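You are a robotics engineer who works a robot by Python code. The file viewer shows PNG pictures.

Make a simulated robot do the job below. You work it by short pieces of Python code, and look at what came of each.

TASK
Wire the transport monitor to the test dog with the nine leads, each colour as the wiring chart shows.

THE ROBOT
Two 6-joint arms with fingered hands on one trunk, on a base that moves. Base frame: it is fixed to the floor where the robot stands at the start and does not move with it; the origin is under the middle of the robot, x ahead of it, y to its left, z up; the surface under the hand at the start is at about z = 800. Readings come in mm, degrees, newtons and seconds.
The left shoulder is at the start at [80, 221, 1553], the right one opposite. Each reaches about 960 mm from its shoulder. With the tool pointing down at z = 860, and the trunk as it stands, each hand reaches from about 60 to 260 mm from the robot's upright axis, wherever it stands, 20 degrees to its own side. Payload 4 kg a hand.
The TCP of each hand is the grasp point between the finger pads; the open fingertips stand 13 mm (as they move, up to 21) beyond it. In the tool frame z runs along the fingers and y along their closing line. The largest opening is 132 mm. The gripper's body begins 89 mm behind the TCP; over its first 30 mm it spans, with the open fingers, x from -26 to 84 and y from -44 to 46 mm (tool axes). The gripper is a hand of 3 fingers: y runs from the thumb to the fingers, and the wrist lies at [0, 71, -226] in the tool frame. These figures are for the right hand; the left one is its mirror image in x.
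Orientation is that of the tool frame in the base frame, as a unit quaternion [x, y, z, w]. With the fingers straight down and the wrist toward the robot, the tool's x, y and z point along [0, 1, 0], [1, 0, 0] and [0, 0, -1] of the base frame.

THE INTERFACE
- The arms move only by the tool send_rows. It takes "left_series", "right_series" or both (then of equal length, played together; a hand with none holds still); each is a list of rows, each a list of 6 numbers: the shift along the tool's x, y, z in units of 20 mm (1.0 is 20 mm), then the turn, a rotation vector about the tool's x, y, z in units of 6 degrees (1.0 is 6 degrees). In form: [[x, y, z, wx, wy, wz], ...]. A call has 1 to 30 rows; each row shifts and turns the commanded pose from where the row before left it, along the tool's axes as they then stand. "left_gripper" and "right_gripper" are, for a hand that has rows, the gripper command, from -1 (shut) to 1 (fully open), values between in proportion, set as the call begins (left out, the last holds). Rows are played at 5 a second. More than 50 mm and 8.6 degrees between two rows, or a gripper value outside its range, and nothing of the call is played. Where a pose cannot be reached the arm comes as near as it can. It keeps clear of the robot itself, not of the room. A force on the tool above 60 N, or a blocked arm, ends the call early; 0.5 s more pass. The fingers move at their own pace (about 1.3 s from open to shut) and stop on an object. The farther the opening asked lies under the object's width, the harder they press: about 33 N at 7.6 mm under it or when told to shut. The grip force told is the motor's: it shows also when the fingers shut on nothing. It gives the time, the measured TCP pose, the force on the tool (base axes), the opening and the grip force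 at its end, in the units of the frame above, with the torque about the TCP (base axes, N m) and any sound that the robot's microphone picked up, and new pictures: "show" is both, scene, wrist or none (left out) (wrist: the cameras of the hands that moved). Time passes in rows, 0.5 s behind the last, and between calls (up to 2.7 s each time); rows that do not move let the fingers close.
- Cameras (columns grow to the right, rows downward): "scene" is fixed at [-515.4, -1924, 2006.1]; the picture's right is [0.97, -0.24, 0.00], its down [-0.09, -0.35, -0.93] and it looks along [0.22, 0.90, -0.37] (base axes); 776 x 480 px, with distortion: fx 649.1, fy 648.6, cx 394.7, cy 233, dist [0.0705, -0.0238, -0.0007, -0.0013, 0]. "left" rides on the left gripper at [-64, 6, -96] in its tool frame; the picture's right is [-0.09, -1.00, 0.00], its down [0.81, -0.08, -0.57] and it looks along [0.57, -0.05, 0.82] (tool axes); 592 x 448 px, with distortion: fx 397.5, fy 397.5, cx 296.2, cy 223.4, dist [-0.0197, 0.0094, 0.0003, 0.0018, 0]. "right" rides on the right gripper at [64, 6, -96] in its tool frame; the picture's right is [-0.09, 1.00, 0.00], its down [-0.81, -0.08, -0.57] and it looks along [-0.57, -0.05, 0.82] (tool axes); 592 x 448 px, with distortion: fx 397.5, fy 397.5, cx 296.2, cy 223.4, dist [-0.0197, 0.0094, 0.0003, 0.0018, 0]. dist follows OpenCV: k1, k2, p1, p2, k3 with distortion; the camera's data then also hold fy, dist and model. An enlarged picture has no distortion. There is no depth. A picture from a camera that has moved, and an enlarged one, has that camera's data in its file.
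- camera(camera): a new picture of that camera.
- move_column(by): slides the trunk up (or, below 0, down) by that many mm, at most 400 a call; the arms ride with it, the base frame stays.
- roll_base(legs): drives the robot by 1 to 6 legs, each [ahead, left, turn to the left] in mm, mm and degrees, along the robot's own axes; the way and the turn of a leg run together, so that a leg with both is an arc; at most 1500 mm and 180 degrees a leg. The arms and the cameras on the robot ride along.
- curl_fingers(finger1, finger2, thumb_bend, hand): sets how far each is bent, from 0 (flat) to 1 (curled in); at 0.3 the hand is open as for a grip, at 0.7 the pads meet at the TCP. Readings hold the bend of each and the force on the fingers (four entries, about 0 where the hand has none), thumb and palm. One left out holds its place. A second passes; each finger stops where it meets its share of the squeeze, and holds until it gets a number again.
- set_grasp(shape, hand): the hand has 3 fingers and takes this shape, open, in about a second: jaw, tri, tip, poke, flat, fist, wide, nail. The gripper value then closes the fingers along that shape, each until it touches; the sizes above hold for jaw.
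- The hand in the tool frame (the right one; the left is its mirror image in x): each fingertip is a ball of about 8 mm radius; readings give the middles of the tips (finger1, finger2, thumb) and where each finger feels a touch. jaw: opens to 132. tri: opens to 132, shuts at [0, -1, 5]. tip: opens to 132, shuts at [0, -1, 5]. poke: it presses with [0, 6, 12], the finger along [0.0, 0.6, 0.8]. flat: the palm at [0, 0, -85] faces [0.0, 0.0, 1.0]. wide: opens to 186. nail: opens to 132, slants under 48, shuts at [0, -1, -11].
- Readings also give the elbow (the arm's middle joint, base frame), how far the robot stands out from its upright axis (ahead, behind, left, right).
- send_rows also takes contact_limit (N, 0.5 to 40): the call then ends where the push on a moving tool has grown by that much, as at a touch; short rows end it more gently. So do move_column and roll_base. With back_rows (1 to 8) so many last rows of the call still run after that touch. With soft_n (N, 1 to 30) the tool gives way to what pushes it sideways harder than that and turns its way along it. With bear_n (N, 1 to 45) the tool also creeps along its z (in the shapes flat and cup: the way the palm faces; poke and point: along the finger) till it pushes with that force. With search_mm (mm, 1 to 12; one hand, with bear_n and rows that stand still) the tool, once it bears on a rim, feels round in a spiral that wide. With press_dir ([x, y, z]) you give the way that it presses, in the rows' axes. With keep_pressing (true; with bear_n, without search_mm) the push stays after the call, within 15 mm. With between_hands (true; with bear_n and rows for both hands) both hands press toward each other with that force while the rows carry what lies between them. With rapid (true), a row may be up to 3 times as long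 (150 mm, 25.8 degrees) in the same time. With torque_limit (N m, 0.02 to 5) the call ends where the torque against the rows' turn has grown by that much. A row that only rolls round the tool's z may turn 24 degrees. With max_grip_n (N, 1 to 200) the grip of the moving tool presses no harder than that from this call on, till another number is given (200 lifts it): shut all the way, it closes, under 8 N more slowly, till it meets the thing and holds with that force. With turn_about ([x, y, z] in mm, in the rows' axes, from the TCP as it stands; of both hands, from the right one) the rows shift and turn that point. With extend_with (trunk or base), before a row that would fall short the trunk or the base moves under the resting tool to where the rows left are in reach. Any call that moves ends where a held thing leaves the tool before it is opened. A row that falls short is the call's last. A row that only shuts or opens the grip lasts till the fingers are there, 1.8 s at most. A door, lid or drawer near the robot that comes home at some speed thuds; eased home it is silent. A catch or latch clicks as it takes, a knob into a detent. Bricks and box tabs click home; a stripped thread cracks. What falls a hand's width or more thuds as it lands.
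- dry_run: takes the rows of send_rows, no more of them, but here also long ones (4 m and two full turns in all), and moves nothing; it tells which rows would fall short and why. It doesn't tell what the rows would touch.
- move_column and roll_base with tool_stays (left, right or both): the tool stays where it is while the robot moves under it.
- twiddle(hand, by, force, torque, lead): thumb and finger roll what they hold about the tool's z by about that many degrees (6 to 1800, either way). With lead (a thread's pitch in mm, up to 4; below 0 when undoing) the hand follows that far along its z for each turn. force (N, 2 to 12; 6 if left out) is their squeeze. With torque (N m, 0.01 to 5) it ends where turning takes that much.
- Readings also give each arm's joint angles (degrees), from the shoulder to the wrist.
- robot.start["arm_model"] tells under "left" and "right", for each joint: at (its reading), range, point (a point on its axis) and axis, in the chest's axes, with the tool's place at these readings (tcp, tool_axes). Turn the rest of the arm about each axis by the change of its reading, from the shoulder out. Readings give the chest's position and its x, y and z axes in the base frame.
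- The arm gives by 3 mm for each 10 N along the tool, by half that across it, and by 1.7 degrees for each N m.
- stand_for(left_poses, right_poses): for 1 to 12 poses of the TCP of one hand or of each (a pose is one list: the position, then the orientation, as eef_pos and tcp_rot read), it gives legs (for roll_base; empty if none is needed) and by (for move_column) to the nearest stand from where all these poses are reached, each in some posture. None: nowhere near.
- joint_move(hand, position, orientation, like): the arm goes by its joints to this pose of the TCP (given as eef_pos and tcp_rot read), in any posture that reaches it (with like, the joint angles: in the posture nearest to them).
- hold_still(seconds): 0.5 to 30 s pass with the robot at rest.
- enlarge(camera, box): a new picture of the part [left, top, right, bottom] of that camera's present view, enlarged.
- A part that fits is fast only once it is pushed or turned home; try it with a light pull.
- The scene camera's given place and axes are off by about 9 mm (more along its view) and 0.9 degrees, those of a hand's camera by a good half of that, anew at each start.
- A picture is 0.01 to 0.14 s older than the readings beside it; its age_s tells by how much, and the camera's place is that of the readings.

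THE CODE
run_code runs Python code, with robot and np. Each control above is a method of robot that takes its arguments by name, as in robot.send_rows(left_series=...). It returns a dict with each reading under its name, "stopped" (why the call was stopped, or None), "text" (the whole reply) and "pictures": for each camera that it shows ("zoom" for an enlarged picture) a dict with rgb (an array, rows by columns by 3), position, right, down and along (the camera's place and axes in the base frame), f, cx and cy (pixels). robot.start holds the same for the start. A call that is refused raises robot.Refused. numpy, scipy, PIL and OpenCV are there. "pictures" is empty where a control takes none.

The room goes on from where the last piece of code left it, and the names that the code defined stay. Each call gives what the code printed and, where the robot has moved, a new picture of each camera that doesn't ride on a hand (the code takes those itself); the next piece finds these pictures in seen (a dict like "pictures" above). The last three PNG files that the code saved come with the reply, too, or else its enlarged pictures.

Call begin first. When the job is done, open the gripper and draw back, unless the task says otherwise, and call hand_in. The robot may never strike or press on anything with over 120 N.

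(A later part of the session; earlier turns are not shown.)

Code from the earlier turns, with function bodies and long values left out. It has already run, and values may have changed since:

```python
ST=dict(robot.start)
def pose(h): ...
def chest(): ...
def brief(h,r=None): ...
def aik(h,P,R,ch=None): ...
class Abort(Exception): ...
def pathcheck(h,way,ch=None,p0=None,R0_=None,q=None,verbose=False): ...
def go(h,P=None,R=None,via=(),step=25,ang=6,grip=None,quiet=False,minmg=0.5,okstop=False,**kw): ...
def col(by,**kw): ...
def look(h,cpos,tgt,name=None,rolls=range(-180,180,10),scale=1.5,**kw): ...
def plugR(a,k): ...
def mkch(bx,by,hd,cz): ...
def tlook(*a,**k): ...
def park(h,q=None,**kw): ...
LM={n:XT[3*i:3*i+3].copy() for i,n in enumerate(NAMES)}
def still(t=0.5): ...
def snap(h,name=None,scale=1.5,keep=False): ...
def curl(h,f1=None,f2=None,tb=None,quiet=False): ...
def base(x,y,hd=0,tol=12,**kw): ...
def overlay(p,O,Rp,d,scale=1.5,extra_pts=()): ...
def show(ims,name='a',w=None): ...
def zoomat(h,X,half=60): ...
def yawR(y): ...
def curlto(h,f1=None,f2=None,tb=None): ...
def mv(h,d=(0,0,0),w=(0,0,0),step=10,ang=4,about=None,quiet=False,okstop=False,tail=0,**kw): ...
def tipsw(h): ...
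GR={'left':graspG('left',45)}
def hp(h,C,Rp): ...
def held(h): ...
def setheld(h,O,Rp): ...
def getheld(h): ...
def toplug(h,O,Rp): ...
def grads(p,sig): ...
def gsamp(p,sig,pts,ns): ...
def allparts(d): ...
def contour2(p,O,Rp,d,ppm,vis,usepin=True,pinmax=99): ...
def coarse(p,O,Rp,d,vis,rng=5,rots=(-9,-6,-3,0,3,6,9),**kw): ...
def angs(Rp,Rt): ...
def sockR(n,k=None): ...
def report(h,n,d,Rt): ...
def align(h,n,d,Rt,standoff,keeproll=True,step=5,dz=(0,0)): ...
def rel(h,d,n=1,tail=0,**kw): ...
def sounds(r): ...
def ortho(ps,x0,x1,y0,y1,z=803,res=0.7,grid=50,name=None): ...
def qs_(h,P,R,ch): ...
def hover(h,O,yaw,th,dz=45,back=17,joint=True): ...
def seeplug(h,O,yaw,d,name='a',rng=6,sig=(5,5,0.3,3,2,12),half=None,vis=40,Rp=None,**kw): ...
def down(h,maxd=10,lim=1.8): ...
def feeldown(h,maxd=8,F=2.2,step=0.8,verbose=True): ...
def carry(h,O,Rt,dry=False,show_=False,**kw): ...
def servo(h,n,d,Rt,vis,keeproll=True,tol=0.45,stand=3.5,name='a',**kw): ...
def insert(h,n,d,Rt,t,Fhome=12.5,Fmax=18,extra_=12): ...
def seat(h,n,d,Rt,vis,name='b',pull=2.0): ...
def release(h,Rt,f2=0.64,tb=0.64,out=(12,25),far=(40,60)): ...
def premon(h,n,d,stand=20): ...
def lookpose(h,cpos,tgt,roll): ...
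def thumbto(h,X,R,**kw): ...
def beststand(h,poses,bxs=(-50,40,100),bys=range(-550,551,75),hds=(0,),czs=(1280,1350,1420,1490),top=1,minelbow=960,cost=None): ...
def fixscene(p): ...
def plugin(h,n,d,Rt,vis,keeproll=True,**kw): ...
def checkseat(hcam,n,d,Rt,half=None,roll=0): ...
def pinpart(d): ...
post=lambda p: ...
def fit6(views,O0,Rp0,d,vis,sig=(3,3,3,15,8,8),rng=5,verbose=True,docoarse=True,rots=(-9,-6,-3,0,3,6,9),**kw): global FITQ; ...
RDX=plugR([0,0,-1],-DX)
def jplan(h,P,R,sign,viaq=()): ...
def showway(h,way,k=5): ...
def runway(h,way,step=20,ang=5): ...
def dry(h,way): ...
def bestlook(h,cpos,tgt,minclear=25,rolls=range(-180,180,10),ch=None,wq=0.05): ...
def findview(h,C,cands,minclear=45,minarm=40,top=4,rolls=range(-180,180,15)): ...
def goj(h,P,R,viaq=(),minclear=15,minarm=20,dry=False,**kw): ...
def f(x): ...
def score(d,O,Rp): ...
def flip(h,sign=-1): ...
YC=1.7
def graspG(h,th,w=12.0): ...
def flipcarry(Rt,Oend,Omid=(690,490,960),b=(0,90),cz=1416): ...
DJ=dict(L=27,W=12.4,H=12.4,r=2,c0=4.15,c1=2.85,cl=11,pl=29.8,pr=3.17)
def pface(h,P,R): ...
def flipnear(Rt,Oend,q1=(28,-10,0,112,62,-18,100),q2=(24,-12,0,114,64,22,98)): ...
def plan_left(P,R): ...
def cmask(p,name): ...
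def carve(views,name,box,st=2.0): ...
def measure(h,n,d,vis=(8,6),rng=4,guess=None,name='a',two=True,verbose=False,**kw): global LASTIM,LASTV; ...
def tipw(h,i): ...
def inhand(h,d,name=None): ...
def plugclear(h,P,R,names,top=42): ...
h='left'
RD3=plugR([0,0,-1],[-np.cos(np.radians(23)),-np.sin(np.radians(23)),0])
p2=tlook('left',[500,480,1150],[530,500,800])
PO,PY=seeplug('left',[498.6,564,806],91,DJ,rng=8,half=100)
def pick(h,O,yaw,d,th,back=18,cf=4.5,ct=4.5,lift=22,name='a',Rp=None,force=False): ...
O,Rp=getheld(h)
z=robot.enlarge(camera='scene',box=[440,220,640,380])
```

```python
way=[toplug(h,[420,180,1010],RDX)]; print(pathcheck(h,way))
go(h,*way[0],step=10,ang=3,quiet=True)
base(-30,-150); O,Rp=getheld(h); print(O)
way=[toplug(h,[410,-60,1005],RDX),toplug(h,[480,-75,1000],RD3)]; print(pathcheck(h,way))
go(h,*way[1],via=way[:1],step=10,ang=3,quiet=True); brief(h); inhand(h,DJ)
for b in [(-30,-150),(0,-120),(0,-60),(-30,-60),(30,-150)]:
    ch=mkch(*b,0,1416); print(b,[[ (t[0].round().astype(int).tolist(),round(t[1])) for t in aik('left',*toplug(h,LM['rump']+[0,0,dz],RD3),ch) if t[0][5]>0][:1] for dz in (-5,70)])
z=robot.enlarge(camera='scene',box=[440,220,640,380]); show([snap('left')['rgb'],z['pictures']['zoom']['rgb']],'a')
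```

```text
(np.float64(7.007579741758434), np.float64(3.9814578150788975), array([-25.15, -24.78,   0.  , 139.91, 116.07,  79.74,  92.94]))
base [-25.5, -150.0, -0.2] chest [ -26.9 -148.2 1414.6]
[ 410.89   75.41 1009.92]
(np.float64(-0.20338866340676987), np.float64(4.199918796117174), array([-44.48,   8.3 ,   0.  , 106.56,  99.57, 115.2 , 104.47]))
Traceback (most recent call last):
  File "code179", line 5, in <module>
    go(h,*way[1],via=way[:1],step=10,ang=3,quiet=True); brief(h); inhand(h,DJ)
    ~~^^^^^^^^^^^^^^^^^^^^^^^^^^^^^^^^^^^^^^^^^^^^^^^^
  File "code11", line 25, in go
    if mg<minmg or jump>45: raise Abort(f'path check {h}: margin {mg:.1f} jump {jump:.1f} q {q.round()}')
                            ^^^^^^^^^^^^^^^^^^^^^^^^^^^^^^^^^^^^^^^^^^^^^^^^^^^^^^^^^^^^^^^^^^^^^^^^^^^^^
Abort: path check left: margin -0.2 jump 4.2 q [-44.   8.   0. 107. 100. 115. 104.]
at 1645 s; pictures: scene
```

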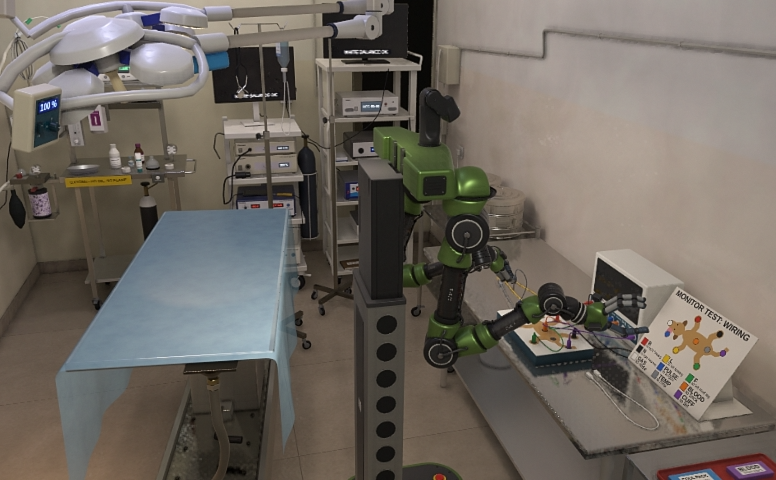

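```python
for b in [(-25,-150),(-25,-230),(-25,-300),(-25,-360),(20,-300)]:
    ch=mkch(*b,0,1416); print(b,[[ (t[0].round().astype(int).tolist(),round(t[1])) for t in aik('left',*toplug(h,LM['rump']+[0,0,dz],RD3),ch) if t[0][5]>0][:1] for dz in (-5,70,150)])
```

```text
(-25, -150) [[([-42, 8, 0, 80, 110, 105, 131], 10)], [([-42, 7, 0, 93, 106, 109, 119], 6)], [([-42, 9, 0, 104, 101, 112, 105], 3)]]
(-25, -230) [[([-32, 0, 0, 89, 109, 97, 127], 18)], [([-32, 0, 0, 102, 107, 101, 115], 14)], [([-32, 2, 0, 113, 104, 105, 102], 10)]]
(-25, -300) [[([-23, -5, 0, 95, 108, 88, 124], 27)], [([-23, -5, 0, 107, 108, 92, 112], 23)], [([-23, -2, 0, 118, 108, 96, 99], 19)]]
(-25, -360) [[([-13, -8, 0, 97, 109, 79, 121], 36)], [([-13, -8, 0, 110, 111, 83, 109], 32)], [([-13, -5, 0, 121, 112, 88, 96], 26)]]
(20, -300) [[([-26, -11, 0, 101, 108, 91, 125], 24)], [([-26, -11, 0, 113, 108, 95, 113], 20)], [([-26, -9, 0, 124, 106, 99, 100], 16)]]
at 1645 s; pictures: none, as the robot has not moved
```

```python
base(-20,-270); O,Rp=getheld(h); print(O)
way=[toplug(h,[485,-75,1005],RD3)]; print(pathcheck(h,way))
go(h,*way[0],step=10,ang=3,quiet=True); brief(h); inhand(h,DJ)
C=LM['rump']+[0,0,20]
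z=robot.enlarge(camera='scene',box=[440,220,640,380]); show([snap('left')['rgb'],z['pictures']['zoom']['rgb']],'a')
o=findview('right',C,[C+[dx,dy,dz] for dx in (0,60,120,170) for dy in (-240,-300) for dz in (150,190)],top=12)
```

```text
base [-23.5, -267.3, 0.0] chest [ -20.5 -267.1 1414.1]
[ 415.91  -46.26 1009.54]
(np.float64(9.417567036866387), np.float64(4.546369391504321), array([-30.32,  -2.28,   0.  , 120.05, 103.92, 103.48,  98.76]))
left p [ 474.8  -78.6 1025. ] z [ 0.56  0.36 -0.75] x [ 0.83 -0.19  0.53] F [0.5, 0.5, -0.9] gap 35.3 gf 13.7 q [-31  -3   0 121 104 104  98] stop: None
face rel pinch [19.28 -0.64 -5.91] [ 4.04 -3.81  3.86] ff [0.0, 14.2, 0.1, 0.0, 14.2, 0.0] [[12.3, 9.7, 2.8], [0.2, -11.6, 4.9]] [None, [9.7, 5.1, 3.5], [2.9, -6.2, 4.6]] [0.99 0.04]
(4.1, [511, -367, 1055], 0, 44, (135.6, 'trolley', 18), 98, [-4, -7, 0, 103, 99, -62, 67])
(3.8, [511, -307, 1055], -15, 48, (116.6, 'dog', 1), 47, [-11, -3, 0, 96, 98, -67, 53])
(3.6, [511, -367, 1015], 0, 52, (105.7, 'trolley', 18), 102, [-5, -6, 0, 94, 110, -63, 58])
(3.2, [511, -307, 1015], -15, 46, (85.2, 'dog', 1), 58, [-11, -2, 0, 86, 109, -69, 42])
(2.8, [571, -367, 1055], 0, 48, (141.6, 'table', 1), 127, [-4, 2, 0, 99, 87, -61, 94])
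(2.5, [571, -307, 1055], -15, 48, (118.4, 'dog', 1), 78, [-9, 6, 0, 92, 91, -67, 77])
(2.2, [571, -367, 1015], 0, 54, (111.3, 'table', 1), 132, [-4, 2, 0, 93, 93, -59, 91])
(2.1, [571, -307, 1015], -15, 51, (88.3, 'dog', 1), 84, [-10, 5, 0, 86, 98, -64, 73])
(1.2, [631, -367, 1055], 0, 49, (148.3, 'table', 0), 162, [-3, 14, 0, 90, 77, -66, 113])
(1.0, [631, -307, 1055], 0, 50, (133.3, 'dog', 1), 124, [-10, 16, 0, 89, 70, -65, 115])
(0.9, [631, -367, 1015], 0, 52, (116.9, 'table', 0), 167, [-3, 14, 0, 85, 79, -63, 115])
(0.6, [631, -307, 1015], 0, 54, (106.4, 'dog', 1), 130, [-10, 16, 0, 83, 73, -61, 116])
at 1649 s; pictures: scene, a.png
```

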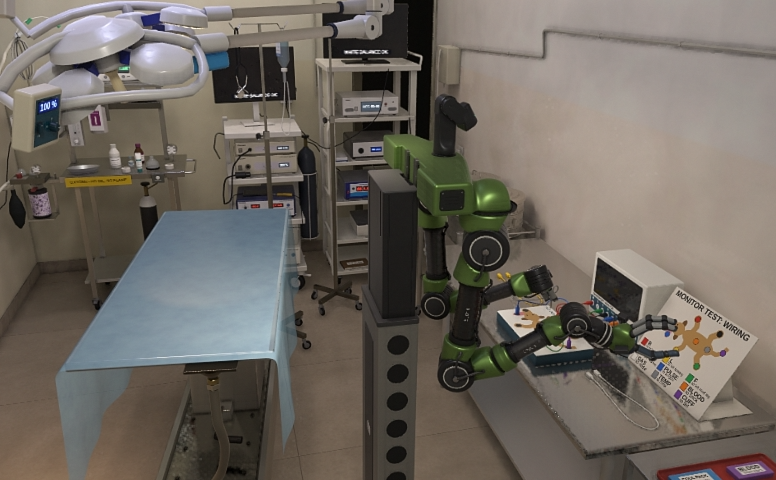

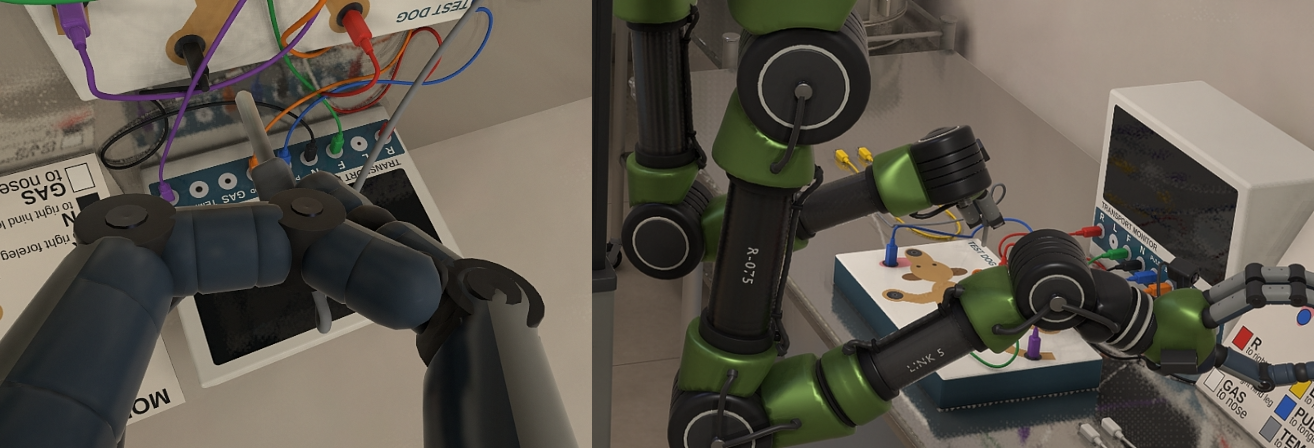

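```python
o=findview('right',C,[C+[160,-250,185],C+[150,-270,200]],top=3)
pr=look('right',C+[160,-250,185],C,rolls=range(-15,20,5))
go(h,*toplug(h,LM['rump']+[3,0,95],RD3),via=[toplug(h,LM['rump']+[3,0,150],RD3)],step=10,ang=3,quiet=True); brief(h)
show([snap('right')['rgb'],snap('left')['rgb']],'b')
measure('left','rump',DJ,vis=(8,10),rng=6); report('left','rump',DJ,RD3)
```

```text
(0.2, [661, -337, 1065], 0, 45, (141.5, 'chart3', 15), 140, [-6, 21, 0, 84, 70, -70, 119])
(-0.3, [671, -317, 1050], 0, 45, (125.6, 'chart3', 15), 130, [-8, 24, 0, 79, 68, -70, 121])
roll -5 P [ 620.55 -233.77  987.51]
goj right [ -7.  24.   0.  78.  73. -71. 115.] clear (98.7, 'trolley', 1) arm 136.0 z 971.0 1178.0
left p [502.2 -69.6 958.9] z [ 0.56  0.36 -0.75] x [ 0.82 -0.19  0.53] F [-0.1, 0.2, 0.2] gap 35.3 gf 13.6 q [-28  -3   0 110 107  98 109] stop: None
 left loc [0. 0. 0.] right loc [-0.1 -0.2 -0.3] fit [0.89 0.05]
tip rel rump (axial,lat,up) [-65.34  -0.27  -0.14] roll,pitch,yaw [-0.26 -1.52 -1.07]
at 1658 s; pictures: scene, b.png, a.png
```

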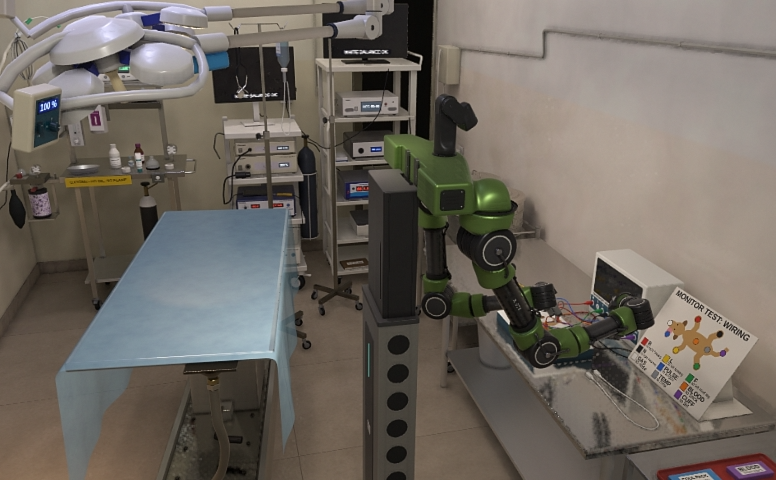

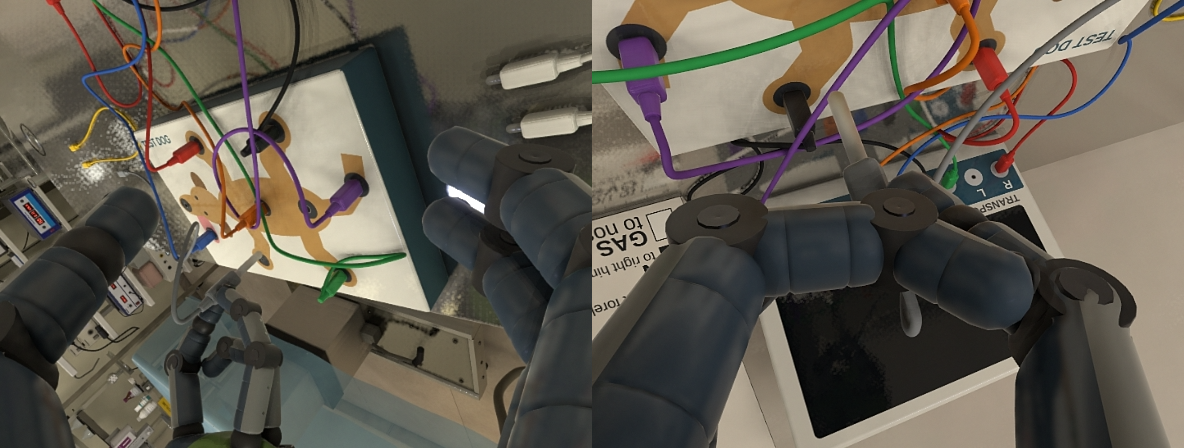

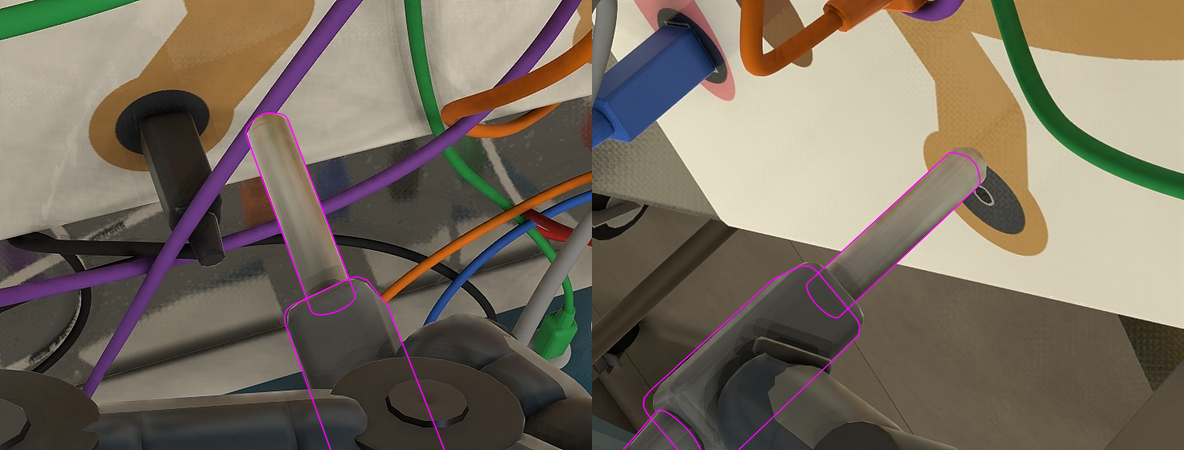

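```python
o=findview('right',C,[C+[50,-300,175],C+[50,-320,190]],top=3)
pr=look('right',C+[50,-310,180],C,rolls=range(-15,25,5))
go(h,*toplug(h,LM['rump']+[2,0,55],RD3),step=6,ang=3,quiet=True); brief(h)
show([snap('right')['rgb'],snap('left')['rgb']],'b')
measure('left','rump',DJ,vis=(8,10),rng=6); report('left','rump',DJ,RD3)
```

```text
(11.4, [561, -367, 1040], 15, 43, (133.0, 'table', 0), 88, [-7, 0, 0, 104, 75, -52, 112])
(11.3, [561, -387, 1055], 15, 41, (147.2, 'table', 0), 101, [-4, 0, 0, 106, 76, -56, 112])
roll 15 P [ 547.65 -277.95  986.54]
goj right [ -5.   0.   0. 105.  76. -54. 112.] clear (134.4, 'table', 0) arm 100.0 z 981.0 988.0
left p [502.8 -71.4 919.3] z [ 0.59  0.34 -0.73] x [ 0.81 -0.19  0.56] F [-0.4, -0.1, 0.4] gap 35.3 gf 14.2 q [-28  -4   0 104 108  95 118] stop: None
 left loc [-0.4  0.7 -0.3] right loc [0.7 0.9 0.5] fit [0.84 0.05]
tip rel rump (axial,lat,up) [-24.87   1.45  -2.1 ] roll,pitch,yaw [3.73 0.17 0.2 ]
at 1662 s; pictures: scene, b.png, a.png
```

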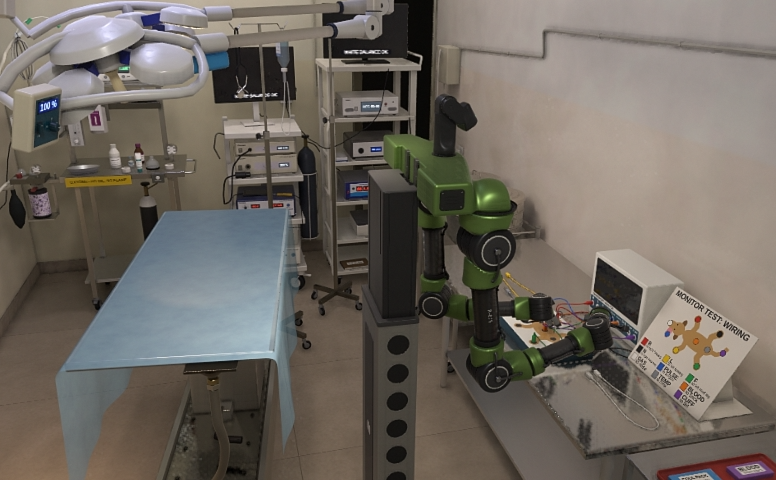

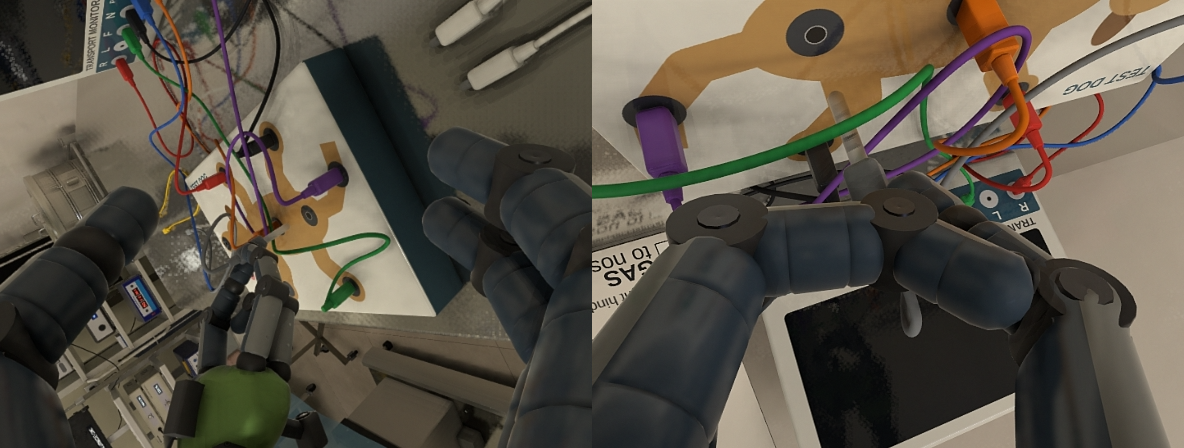

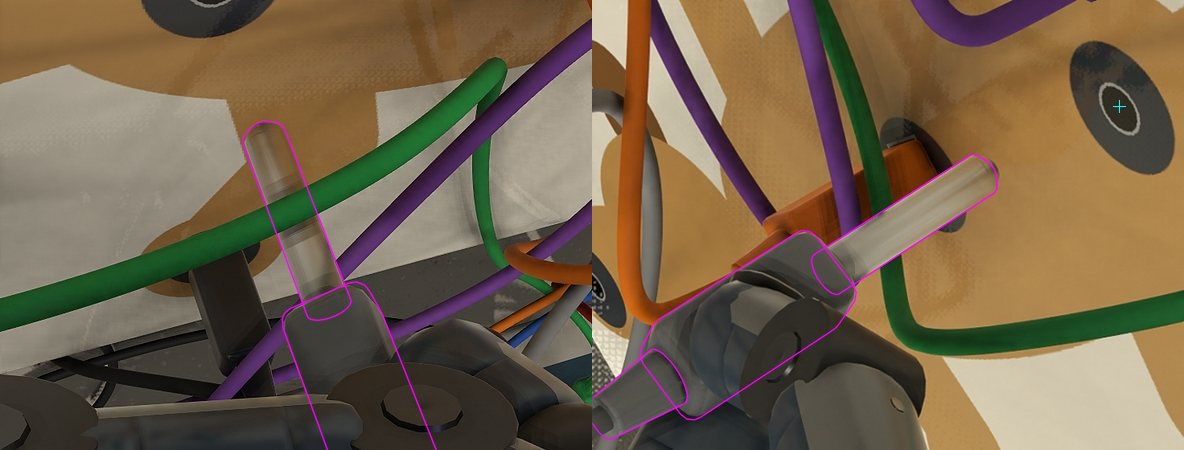

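```python
t=servo('left','rump',DJ,RD3,(6,6),keeproll=True,name='a'); print(ST['left_mean force'],ST['left_finger forces'])
show([snap('right')['rgb'],snap('left')['rgb']],'b')
```

```text
left loc [0.1 0.7 0.4] right loc [0.  0.2 0.4] fit [0.84 0.06]
tip rel rump (axial,lat,up) [-3.42  0.52 -0.58] roll,pitch,yaw [3.94 0.04 0.23]
[0.03, 0.08, -0.38] [0.0, 14.2, 0.0, 0.1, 14.2, 0.0]
at 1664 s; pictures: scene, a.png, b.png
```

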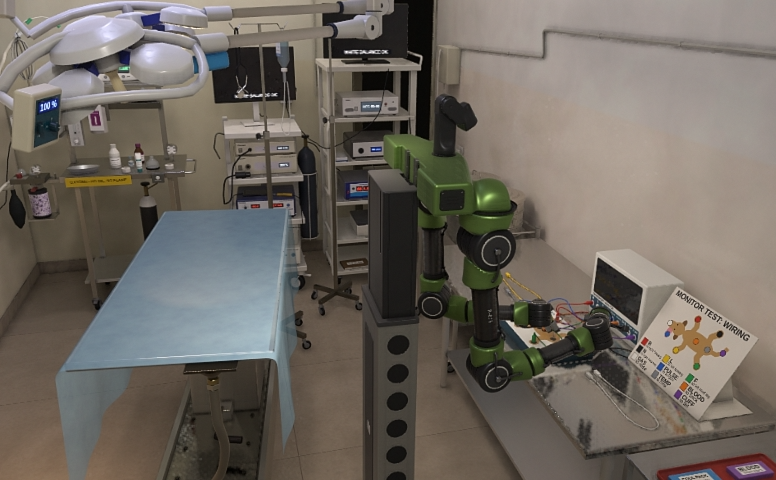

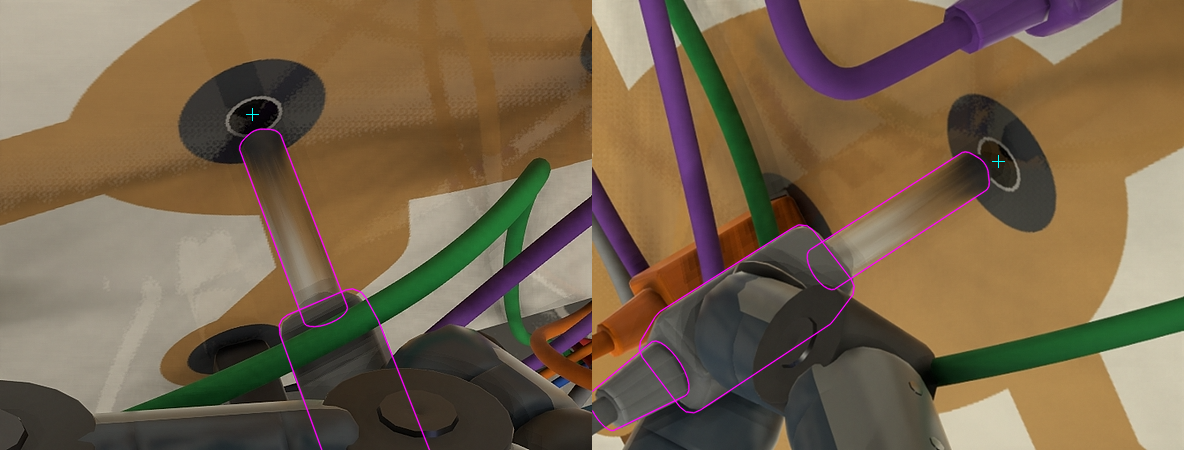

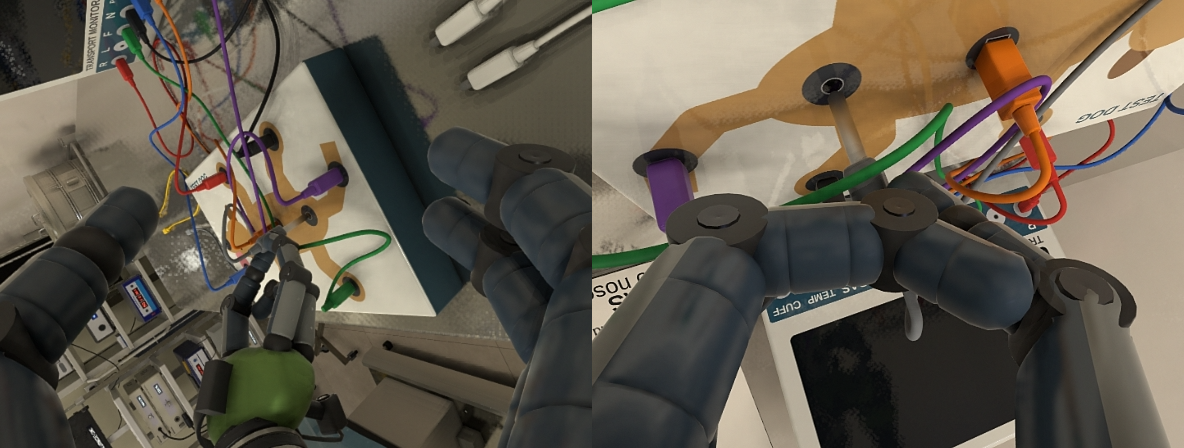

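```python
insert('left','rump',DJ,RD3,t); g=seat('left','rump',DJ,RD3,(6,4),name='a'); print(ST['left_finger forces'])
show([snap('right')['rgb'],snap('left')['rgb']],'b')
```

```text
0.0:-0.0 1.5:0.1 3.0:-0.1 4.5:0.2 6.0:-0.2 7.5:-0.4 9.0:0.5 10.5:1.2 12.0:2.4 13.5:2.7 15.0:2.5 16.5:2.5 18.0:3.3 19.5:4.5 21.0:5.5 22.5:7.2 24.0:9.9 25.5:8.5 27.0:8.0 28.5:8.3 30.0:8.5 31.5:8.7 33.0:8.7['heard: snap'] 34.5:9.4 36.0:11.2 37.5:13.1(-1,2) snapped True
pull -4.9 -3.5 -1.0 2.5
 left loc [0. 0. 0.] right loc [-0.2  0.1  0.3] fit [0.59 0.08]
face rel socket [-1.55  0.28  1.85] [  0.86 -14.78  -1.84]
[0.1, 14.9, 0.0, 0.1, 15.2, 0.0]
at 1688 s; pictures: scene, a.png, b.png
```

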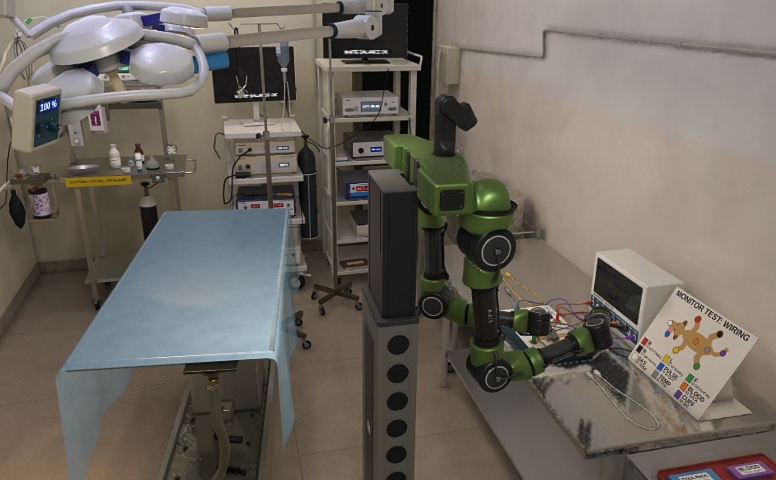

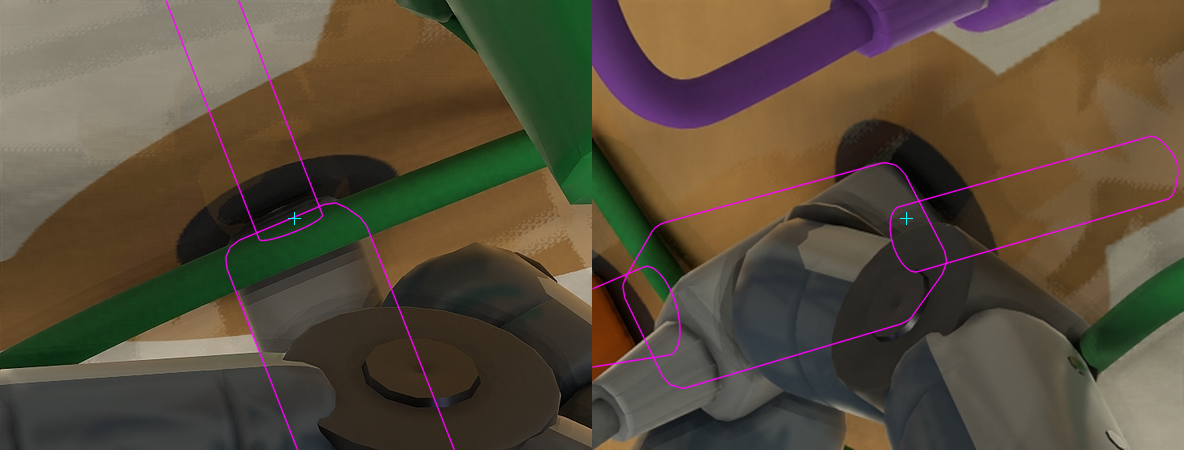

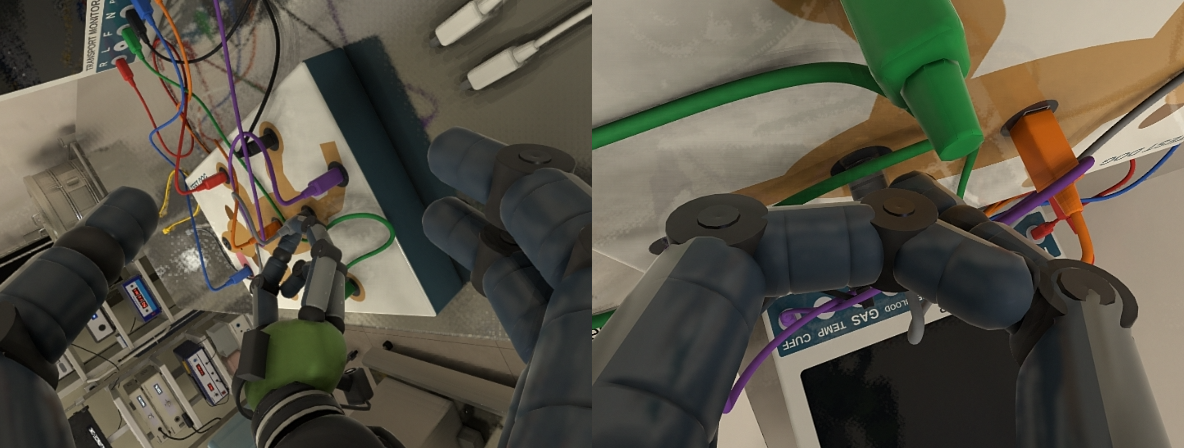

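```python
setheld(h,LM['rump']+[0,0,1],RD3)
curl(h,None,0.645,0.65,quiet=True); print('released',ST[h+'_mean force'],ST[h+'_finger forces'])
k=RD3[:,2]
for dv in (np.array([0,0,14])+k*8,np.array([0,0,18])+k*14,np.array([0,0,30])+k*10,np.array([0,0,70])+k*5):
    r=rel(h,dv,4,1); print(sounds(r),ST[h+'_wrist_force'],ST[h+'_finger forces'])
a,b=checkseat('right','rump',DJ,RD3); show([a,b],'a')
```

```text
released [-0.11, -0.1, 0.04] [0.0, 0.0, 0.1, 0.0, 0.0, 0.0]
[] [0.1, -0.3, -0.8] [0.0, 0.1, 0.0, 0.0, 0.0, 0.1]
[] [0.9, 0.3, 0.0] [0.1, 0.0, 0.0, 0.0, 0.1, 0.0]
[] [0.2, -1.0, -0.1] [0.0, 0.0, 0.0, 0.0, 0.0, 0.1]
[] [-0.1, 0.5, 0.2] [0.1, 0.0, 0.0, 0.0, 0.1, 0.0]
rump face rel socket [-0.9  -0.22  0.61] [ 4.49  0.24 -2.63]
at 1695 s; pictures: scene, a.png
```

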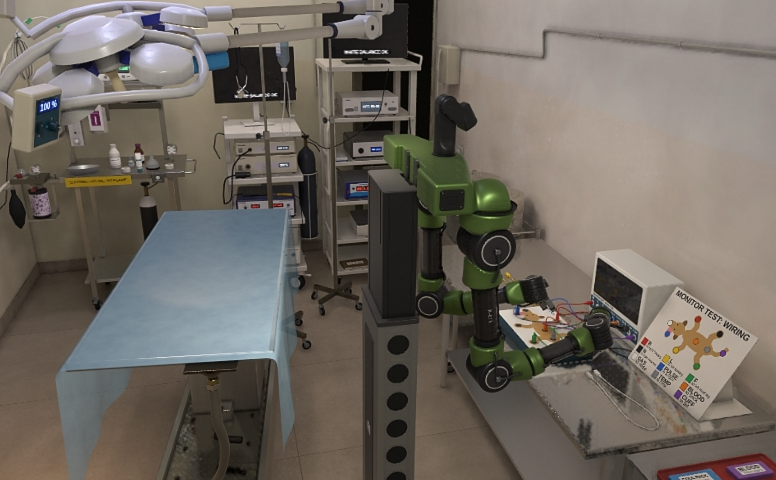

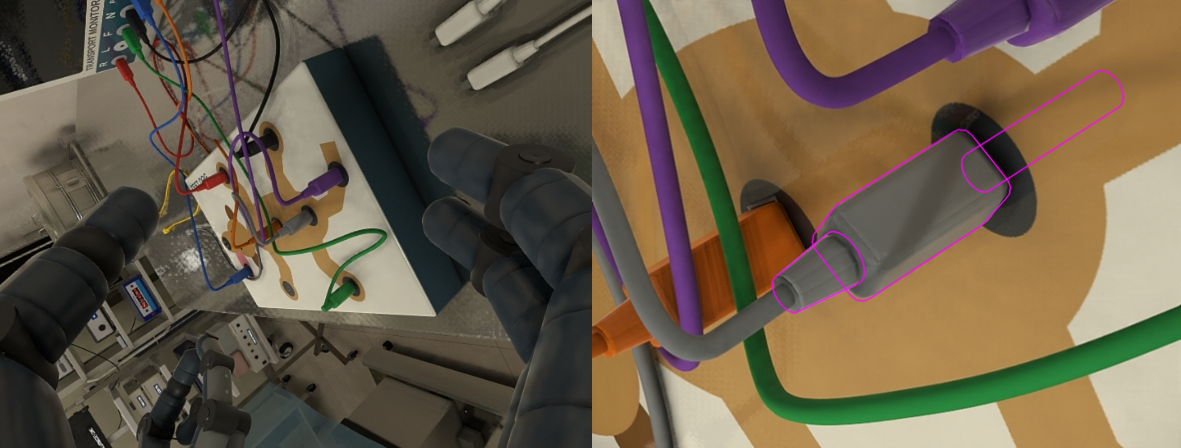

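```python
mv('right',[-30,-20,50],); park('right')
O,Rp=getheld('left')
go('left',*toplug('left',[530,-20,1060],RDX),via=[toplug('left',[O[0],O[1],1040],RD3)],quiet=True)
base(-10,-100)
flip('left')
curlto('left',0.3,0.3,0.3)
p2=tlook('left',[500,300,1220],[520,320,800])
o2=ortho([p2],360,720,40,620,z=804,res=0.6)
show([p2['rgb']],'a'); show([o2],'c')
```

```text
right p [ 517.1 -298.8 1033.8] z [ 0.39  0.62 -0.68] x [ 0.83 -0.56 -0.03] F [-0.5, -0.2, 0.5] gap 84.1 gf 0.1 q [ -2  -4   0 117  71 -59 122] stop: None
   err [ 0.  -1.3 -1.5] 0.0
goj right [ 20. -14.   0. 140.   0. -62.  20.] clear (135.2, 'trolley', 1) arm 110.0 z 1028.0 1193.0
base [-7.6, -105.7, -0.6] chest [  -5.  -100.8 1413.5]
172.1
left p [ 615.6  130.5 1167.6] z [ 0.89  0.44 -0.12] x [ 0.35 -0.83 -0.44] F [-0.4, -0.6, 1.0] gap 34.3 gf 0.1 q [-11  -6   0 119  66  18  76] stop: None
left p [ 619.9   -8.3 1113. ] z [ 0.96 -0.05 -0.29] x [-0.25 -0.69 -0.68] F [0.2, -0.2, -0.5] gap 34.3 gf 0.1 q [-11  -7   0 119  64 -22  78] stop: None
bend [0.32, 0.3, 0.3] tips [[-12.2, 71.0, 6.6], [11.5, 72.0, 4.2], [-0.3, -75.9, 3.3]]
roll -40 P [ 507.02  306.78 1104.88]
goj left [ 28.   6.   0. 134.  33. -98. 100.] clear (172.0, 'monitor', 1) arm 286.0 z 1106.0 1129.0
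at 1721 s; pictures: scene, a.png, c.png
```

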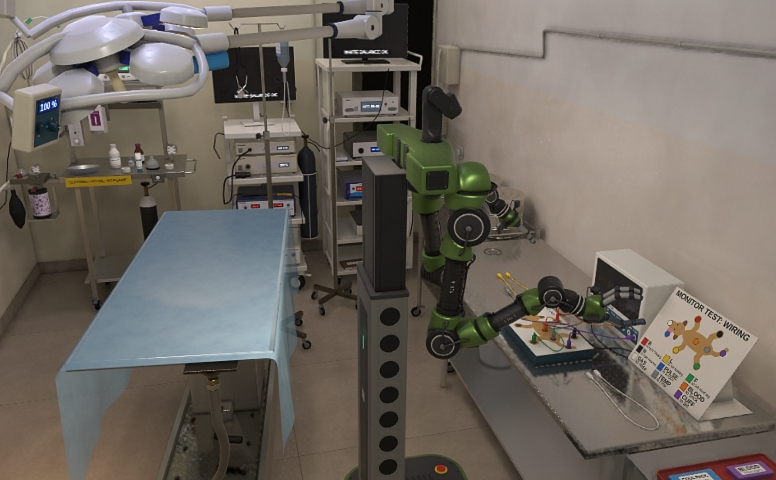

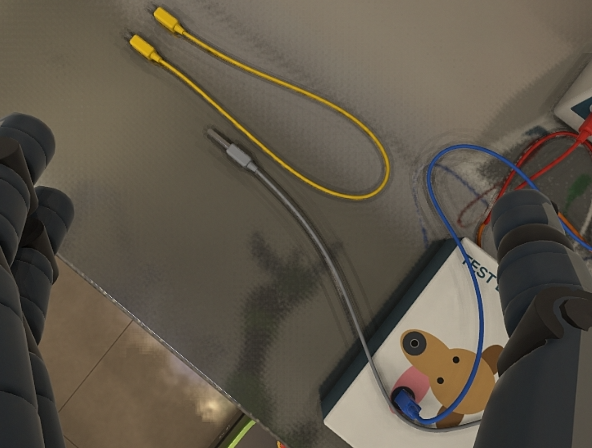

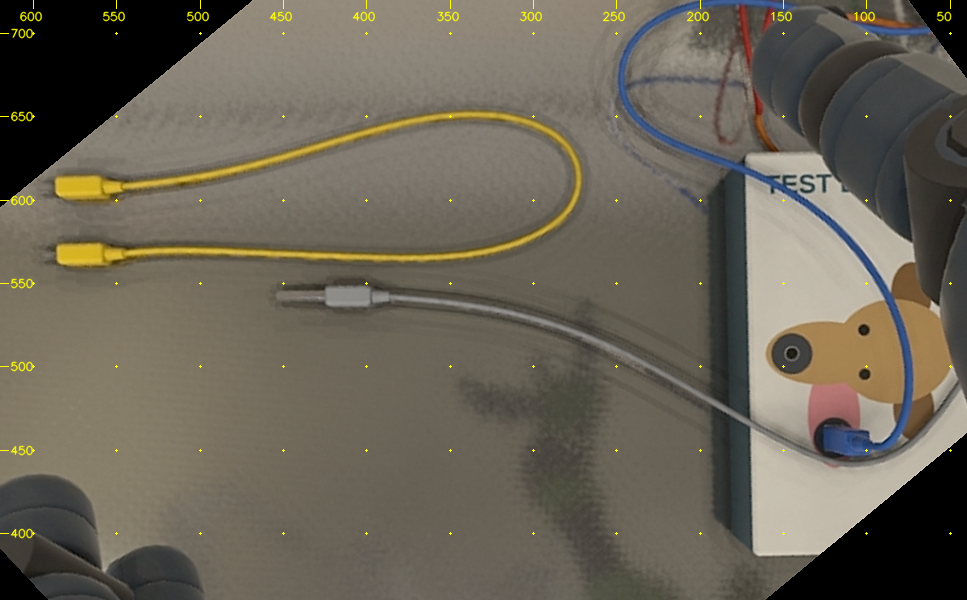

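```python
h='left'; O=np.array([542.5,424,806.])
base(0,-130); col(1380-chest()[0][2]); curlto(h,0.45,0.58,0.58)
hover(h,O,90,42,dz=52)
PO,PY=seeplug(h,O,90,DJ,rng=8,half=100,name='a'); print(FITQ)
def nudge(h,PO,PY,back=20,push=14,dirn=None,z=816.):
    Rp=yawR(PY); curlto(h,0.45,0.5,0.66)
    tgt=PO-back*Rp[:,0]-19*Rp[:,1]; tgt[2]=z
    T=tipw(h,2); go(h,pose(h)[0]+(tgt+[0,0,12]-T),step=10,quiet=True); still(); T=tipw(h,2)
    r=rel(h,tgt-T,3,2); print(tipw(h,2),ST[h+'_finger forces'],ST[h+'_mean force'])
    dv=(Rp[:,1] if dirn is None else np.array(dirn,float))*(push+5)/3
    for i in range(3):
        if np.linalg.norm(ST[h+'_mean force'])>3: raise Abort('force')
        r=rel(h,dv,2,2); print(tipw(h,2).round(1),ST[h+'_finger forces'],ST[h+'_mean force'])
    rel(h,-dv*.3+[0,0,15],2,0); curlto(h,0.45,0.58,0.58); rel(h,[0,0,30],3,1)
if FITQ[0]>0.85:
    nudge(h,PO,PY,back=20,push=14)
    z=zoomat(h,PO+[-14,-5,0],130); o=ortho([z],490,590,370,480,z=806,res=0.24,grid=10); show([snap(h)['rgb'],o],'b')
```

```text
base [-1.1, -127.3, 0.0] chest [   1.8 -125.  1413.5]
chest [   1.  -125.8 1381. ]
bend [0.44, 0.56, 0.57] tips [[-12.3, 49.9, 5.4], [11.4, 31.5, 6.4], [0.6, -30.3, 3.7]]
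goj left [ 22.   9.   0.  91.  -8. -59. 115.] clear (38.6, 'table', 2) arm 336.0 z 864.0 1053.0
fit6 [-1.14  2.07  0.08 -0.87 -1.57 -0.24] coarse [(0.68, [-1.4, 2.1], 0)] pts [(290, 301)] med 0.08
plug at [540.43 422.86 806.08] yaw 89.8 roll,pitch [-0.87 -1.57]
(0.9634551495016611, 0.07724895669457864)
bend [0.45, 0.5, 0.66] tips [[-12.3, 49.9, 5.4], [12.1, 40.8, 5.1], [0.2, -16.0, 3.7]]
[558.81 403.41 816.52] [0.1, 0.0, 0.0, 0.0, 0.0, 0.1] [-0.15, 0.26, -0.07]
[552.9 402.6 817.2] [0.0, 0.1, 0.0, 0.0, 0.1, 0.0] [0.09, 0.25, 0.03]
[546.5 403.5 815.7] [0.1, 0.0, 0.0, 0.0, 0.2, 0.0] [-0.22, 0.44, 0.15]
[539.6 404.2 816.4] [0.1, 0.0, 0.1, 0.0, 0.1, 0.1] [-0.67, 0.43, 0.09]
bend [0.45, 0.57, 0.57] tips [[-12.3, 49.9, 5.4], [12.5, 30.1, 4.5], [-0.1, -30.5, 4.5]]
at 1738 s; pictures: scene, a.png, b.png
```

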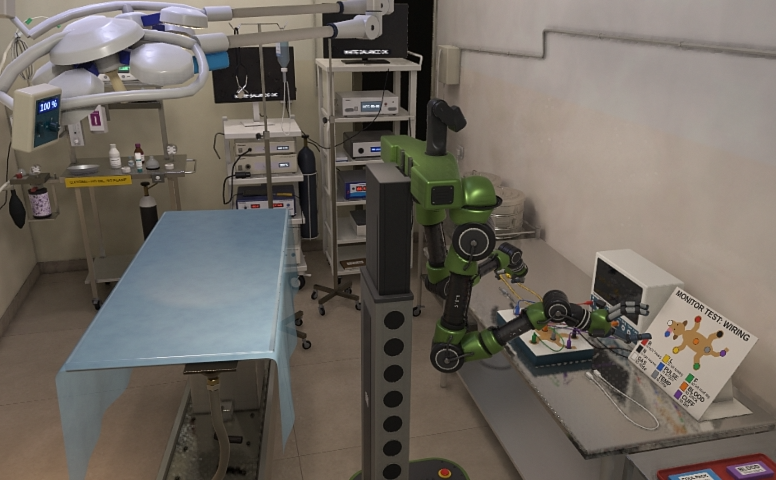

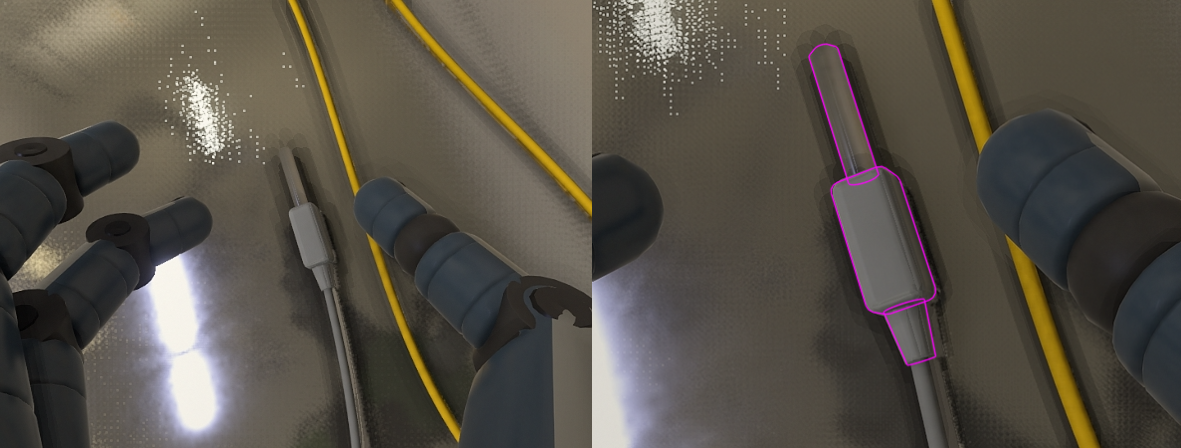

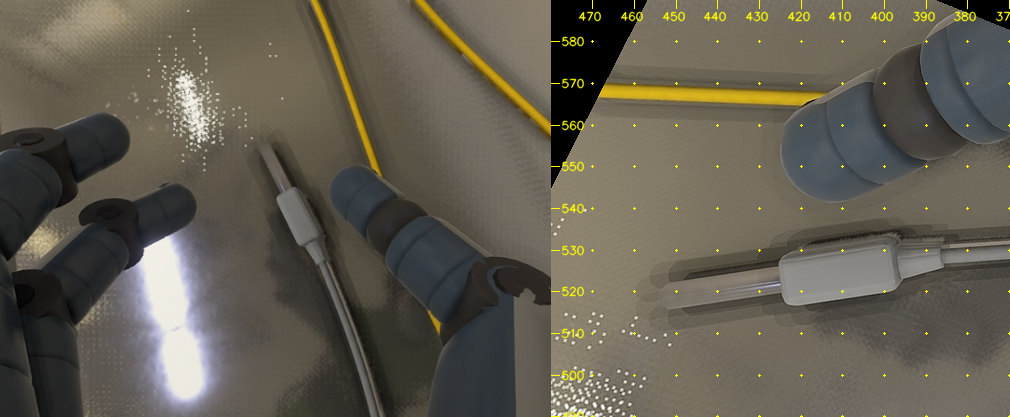

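```python
O=np.array([523,425,806.]); hover(h,O,97,41,dz=50,joint=False)
PO,PY=seeplug(h,O,97,DJ,rng=6,half=100,name=None); print(FITQ)
if FITQ[0]>0.85 and FITQ[1]<0.1: pick(h,PO,PY,DJ,41)
```

```text
fit6 [-2.49  0.47  0.33 -2.13 -1.12  1.56] coarse [(0.58, [0.3, 2.7], -3)] pts [(284, 303)] med 0.08
plug at [522.84 422.47 806.33] yaw 98.6 roll,pitch [-2.15 -1.1 ]
(0.9372937293729373, 0.07582604559186791)
bend [1.0, 0.64, 0.67] tips [[-11.7, -22.5, -44.2], [12.1, 17.6, 5.1], [0.0, -14.3, 5.8]]
feel 6 Fz 7.11 tips z [814.51 811.81] ff [0.1, 0.1, 0.0, 0.0, 7.3, 0.0] [None, None, [5.0, -16.4, 14.7]]
closed [[11.6, 11.3, 3.4], [-0.5, -8.9, 5.0]] 14.0 [1.3, -1.0, 4.5]
face rel pinch [19.22  0.32 -5.27] [ 1.84 -1.25  3.57] ff [0.0, 14.2, 0.0, 0.0, 14.2, 0.0] [[11.6, 11.3, 3.4], [-0.6, -10.2, 3.8]] [None, [8.7, 7.0, 3.9], [2.8, -4.9, 3.8]] [0.98 0.06]
face rel pinch [19.2   0.29 -5.19] [ 2.16 -1.28  3.5 ] ff [0.1, 14.3, 0.0, 0.0, 14.2, 0.0] [[11.6, 11.3, 3.4], [-0.6, -10.2, 3.8]] [None, [9.0, 7.6, 3.2], [3.4, -4.5, 4.0]] [0.99 0.07]
at 1759 s; pictures: scene, a.png
```

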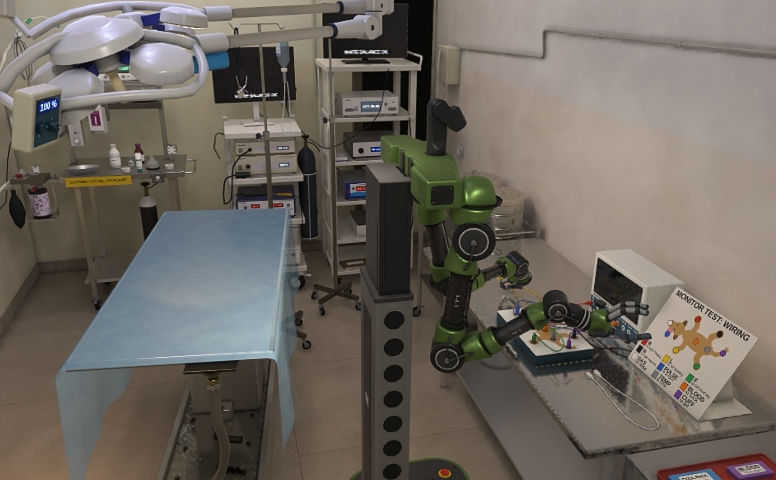

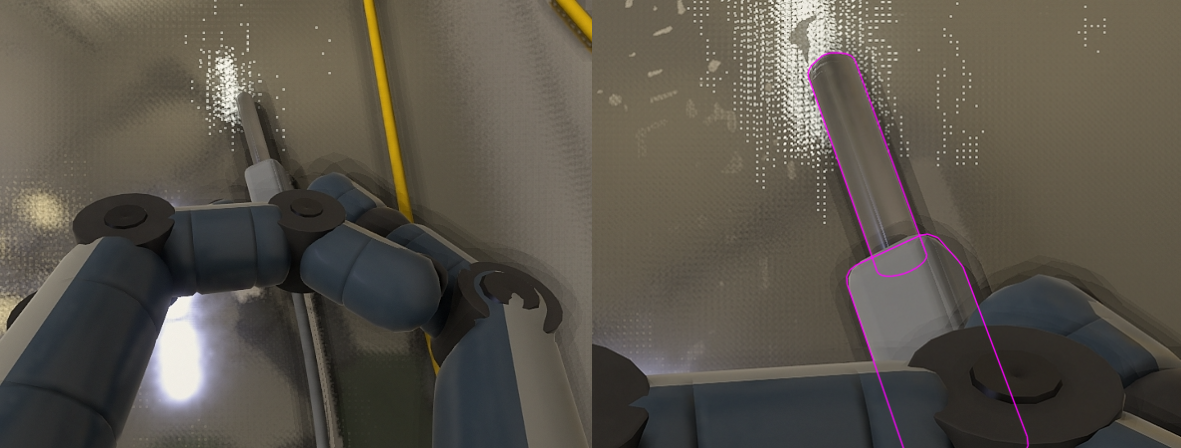

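```python
O,Rp=getheld(h)
go(h,*toplug(h,[520,425,900],yawR(95)),step=8,ang=2,quiet=True); still(0.5); inhand(h,DJ)
go(h,*toplug(h,[520,430,1010],yawR(90)),step=10,ang=2,quiet=True); print(ST[h+'_wrist_force'])
col(70); print(ST[h+'_wrist_force'],getheld(h)[0])
go(h,*toplug(h,[520,400,1110],yawR(88)),step=10,ang=2,quiet=True); print(ST[h+'_wrist_force'])
col(60); still(); print(ST[h+'_mean force'],getheld(h)[0]); inhand(h,DJ)
z=robot.enlarge(camera='scene',box=[440,190,640,350]); show([snap('left')['rgb'],z['pictures']['zoom']['rgb']],'a')
```

```text
face rel pinch [19.62  0.45 -5.85] [ 2.02 -2.03  3.25] ff [0.1, 14.4, 0.1, 0.0, 14.2, 0.1] [[11.6, 11.3, 3.4], [-0.6, -10.2, 3.8]] [None, [8.3, 7.0, 4.1], [3.4, -5.4, 4.2]] [0.89 0.07]
[0.0, 0.4, -0.1]
chest [   2.  -126.  1448.2]
[-0.5, 0.3, 0.2] [ 518.33  429.38 1079.1 ]
[-0.2, 0.0, -0.4]
chest [   2.1 -125.9 1509.3]
[-0.27, -0.31, -0.41] [ 521.87  399.15 1171.21]
face rel pinch [19.83  0.5  -5.89] [ 1.59 -3.28  3.09] ff [0.0, 14.6, 0.0, 0.0, 14.6, 0.0] [[11.6, 11.3, 3.4], [-0.6, -10.2, 3.8]] [None, [10.1, 7.7, 4.5], [3.4, -5.4, 3.9]] [0.98 0.04]
at 1770 s; pictures: scene, a.png
```

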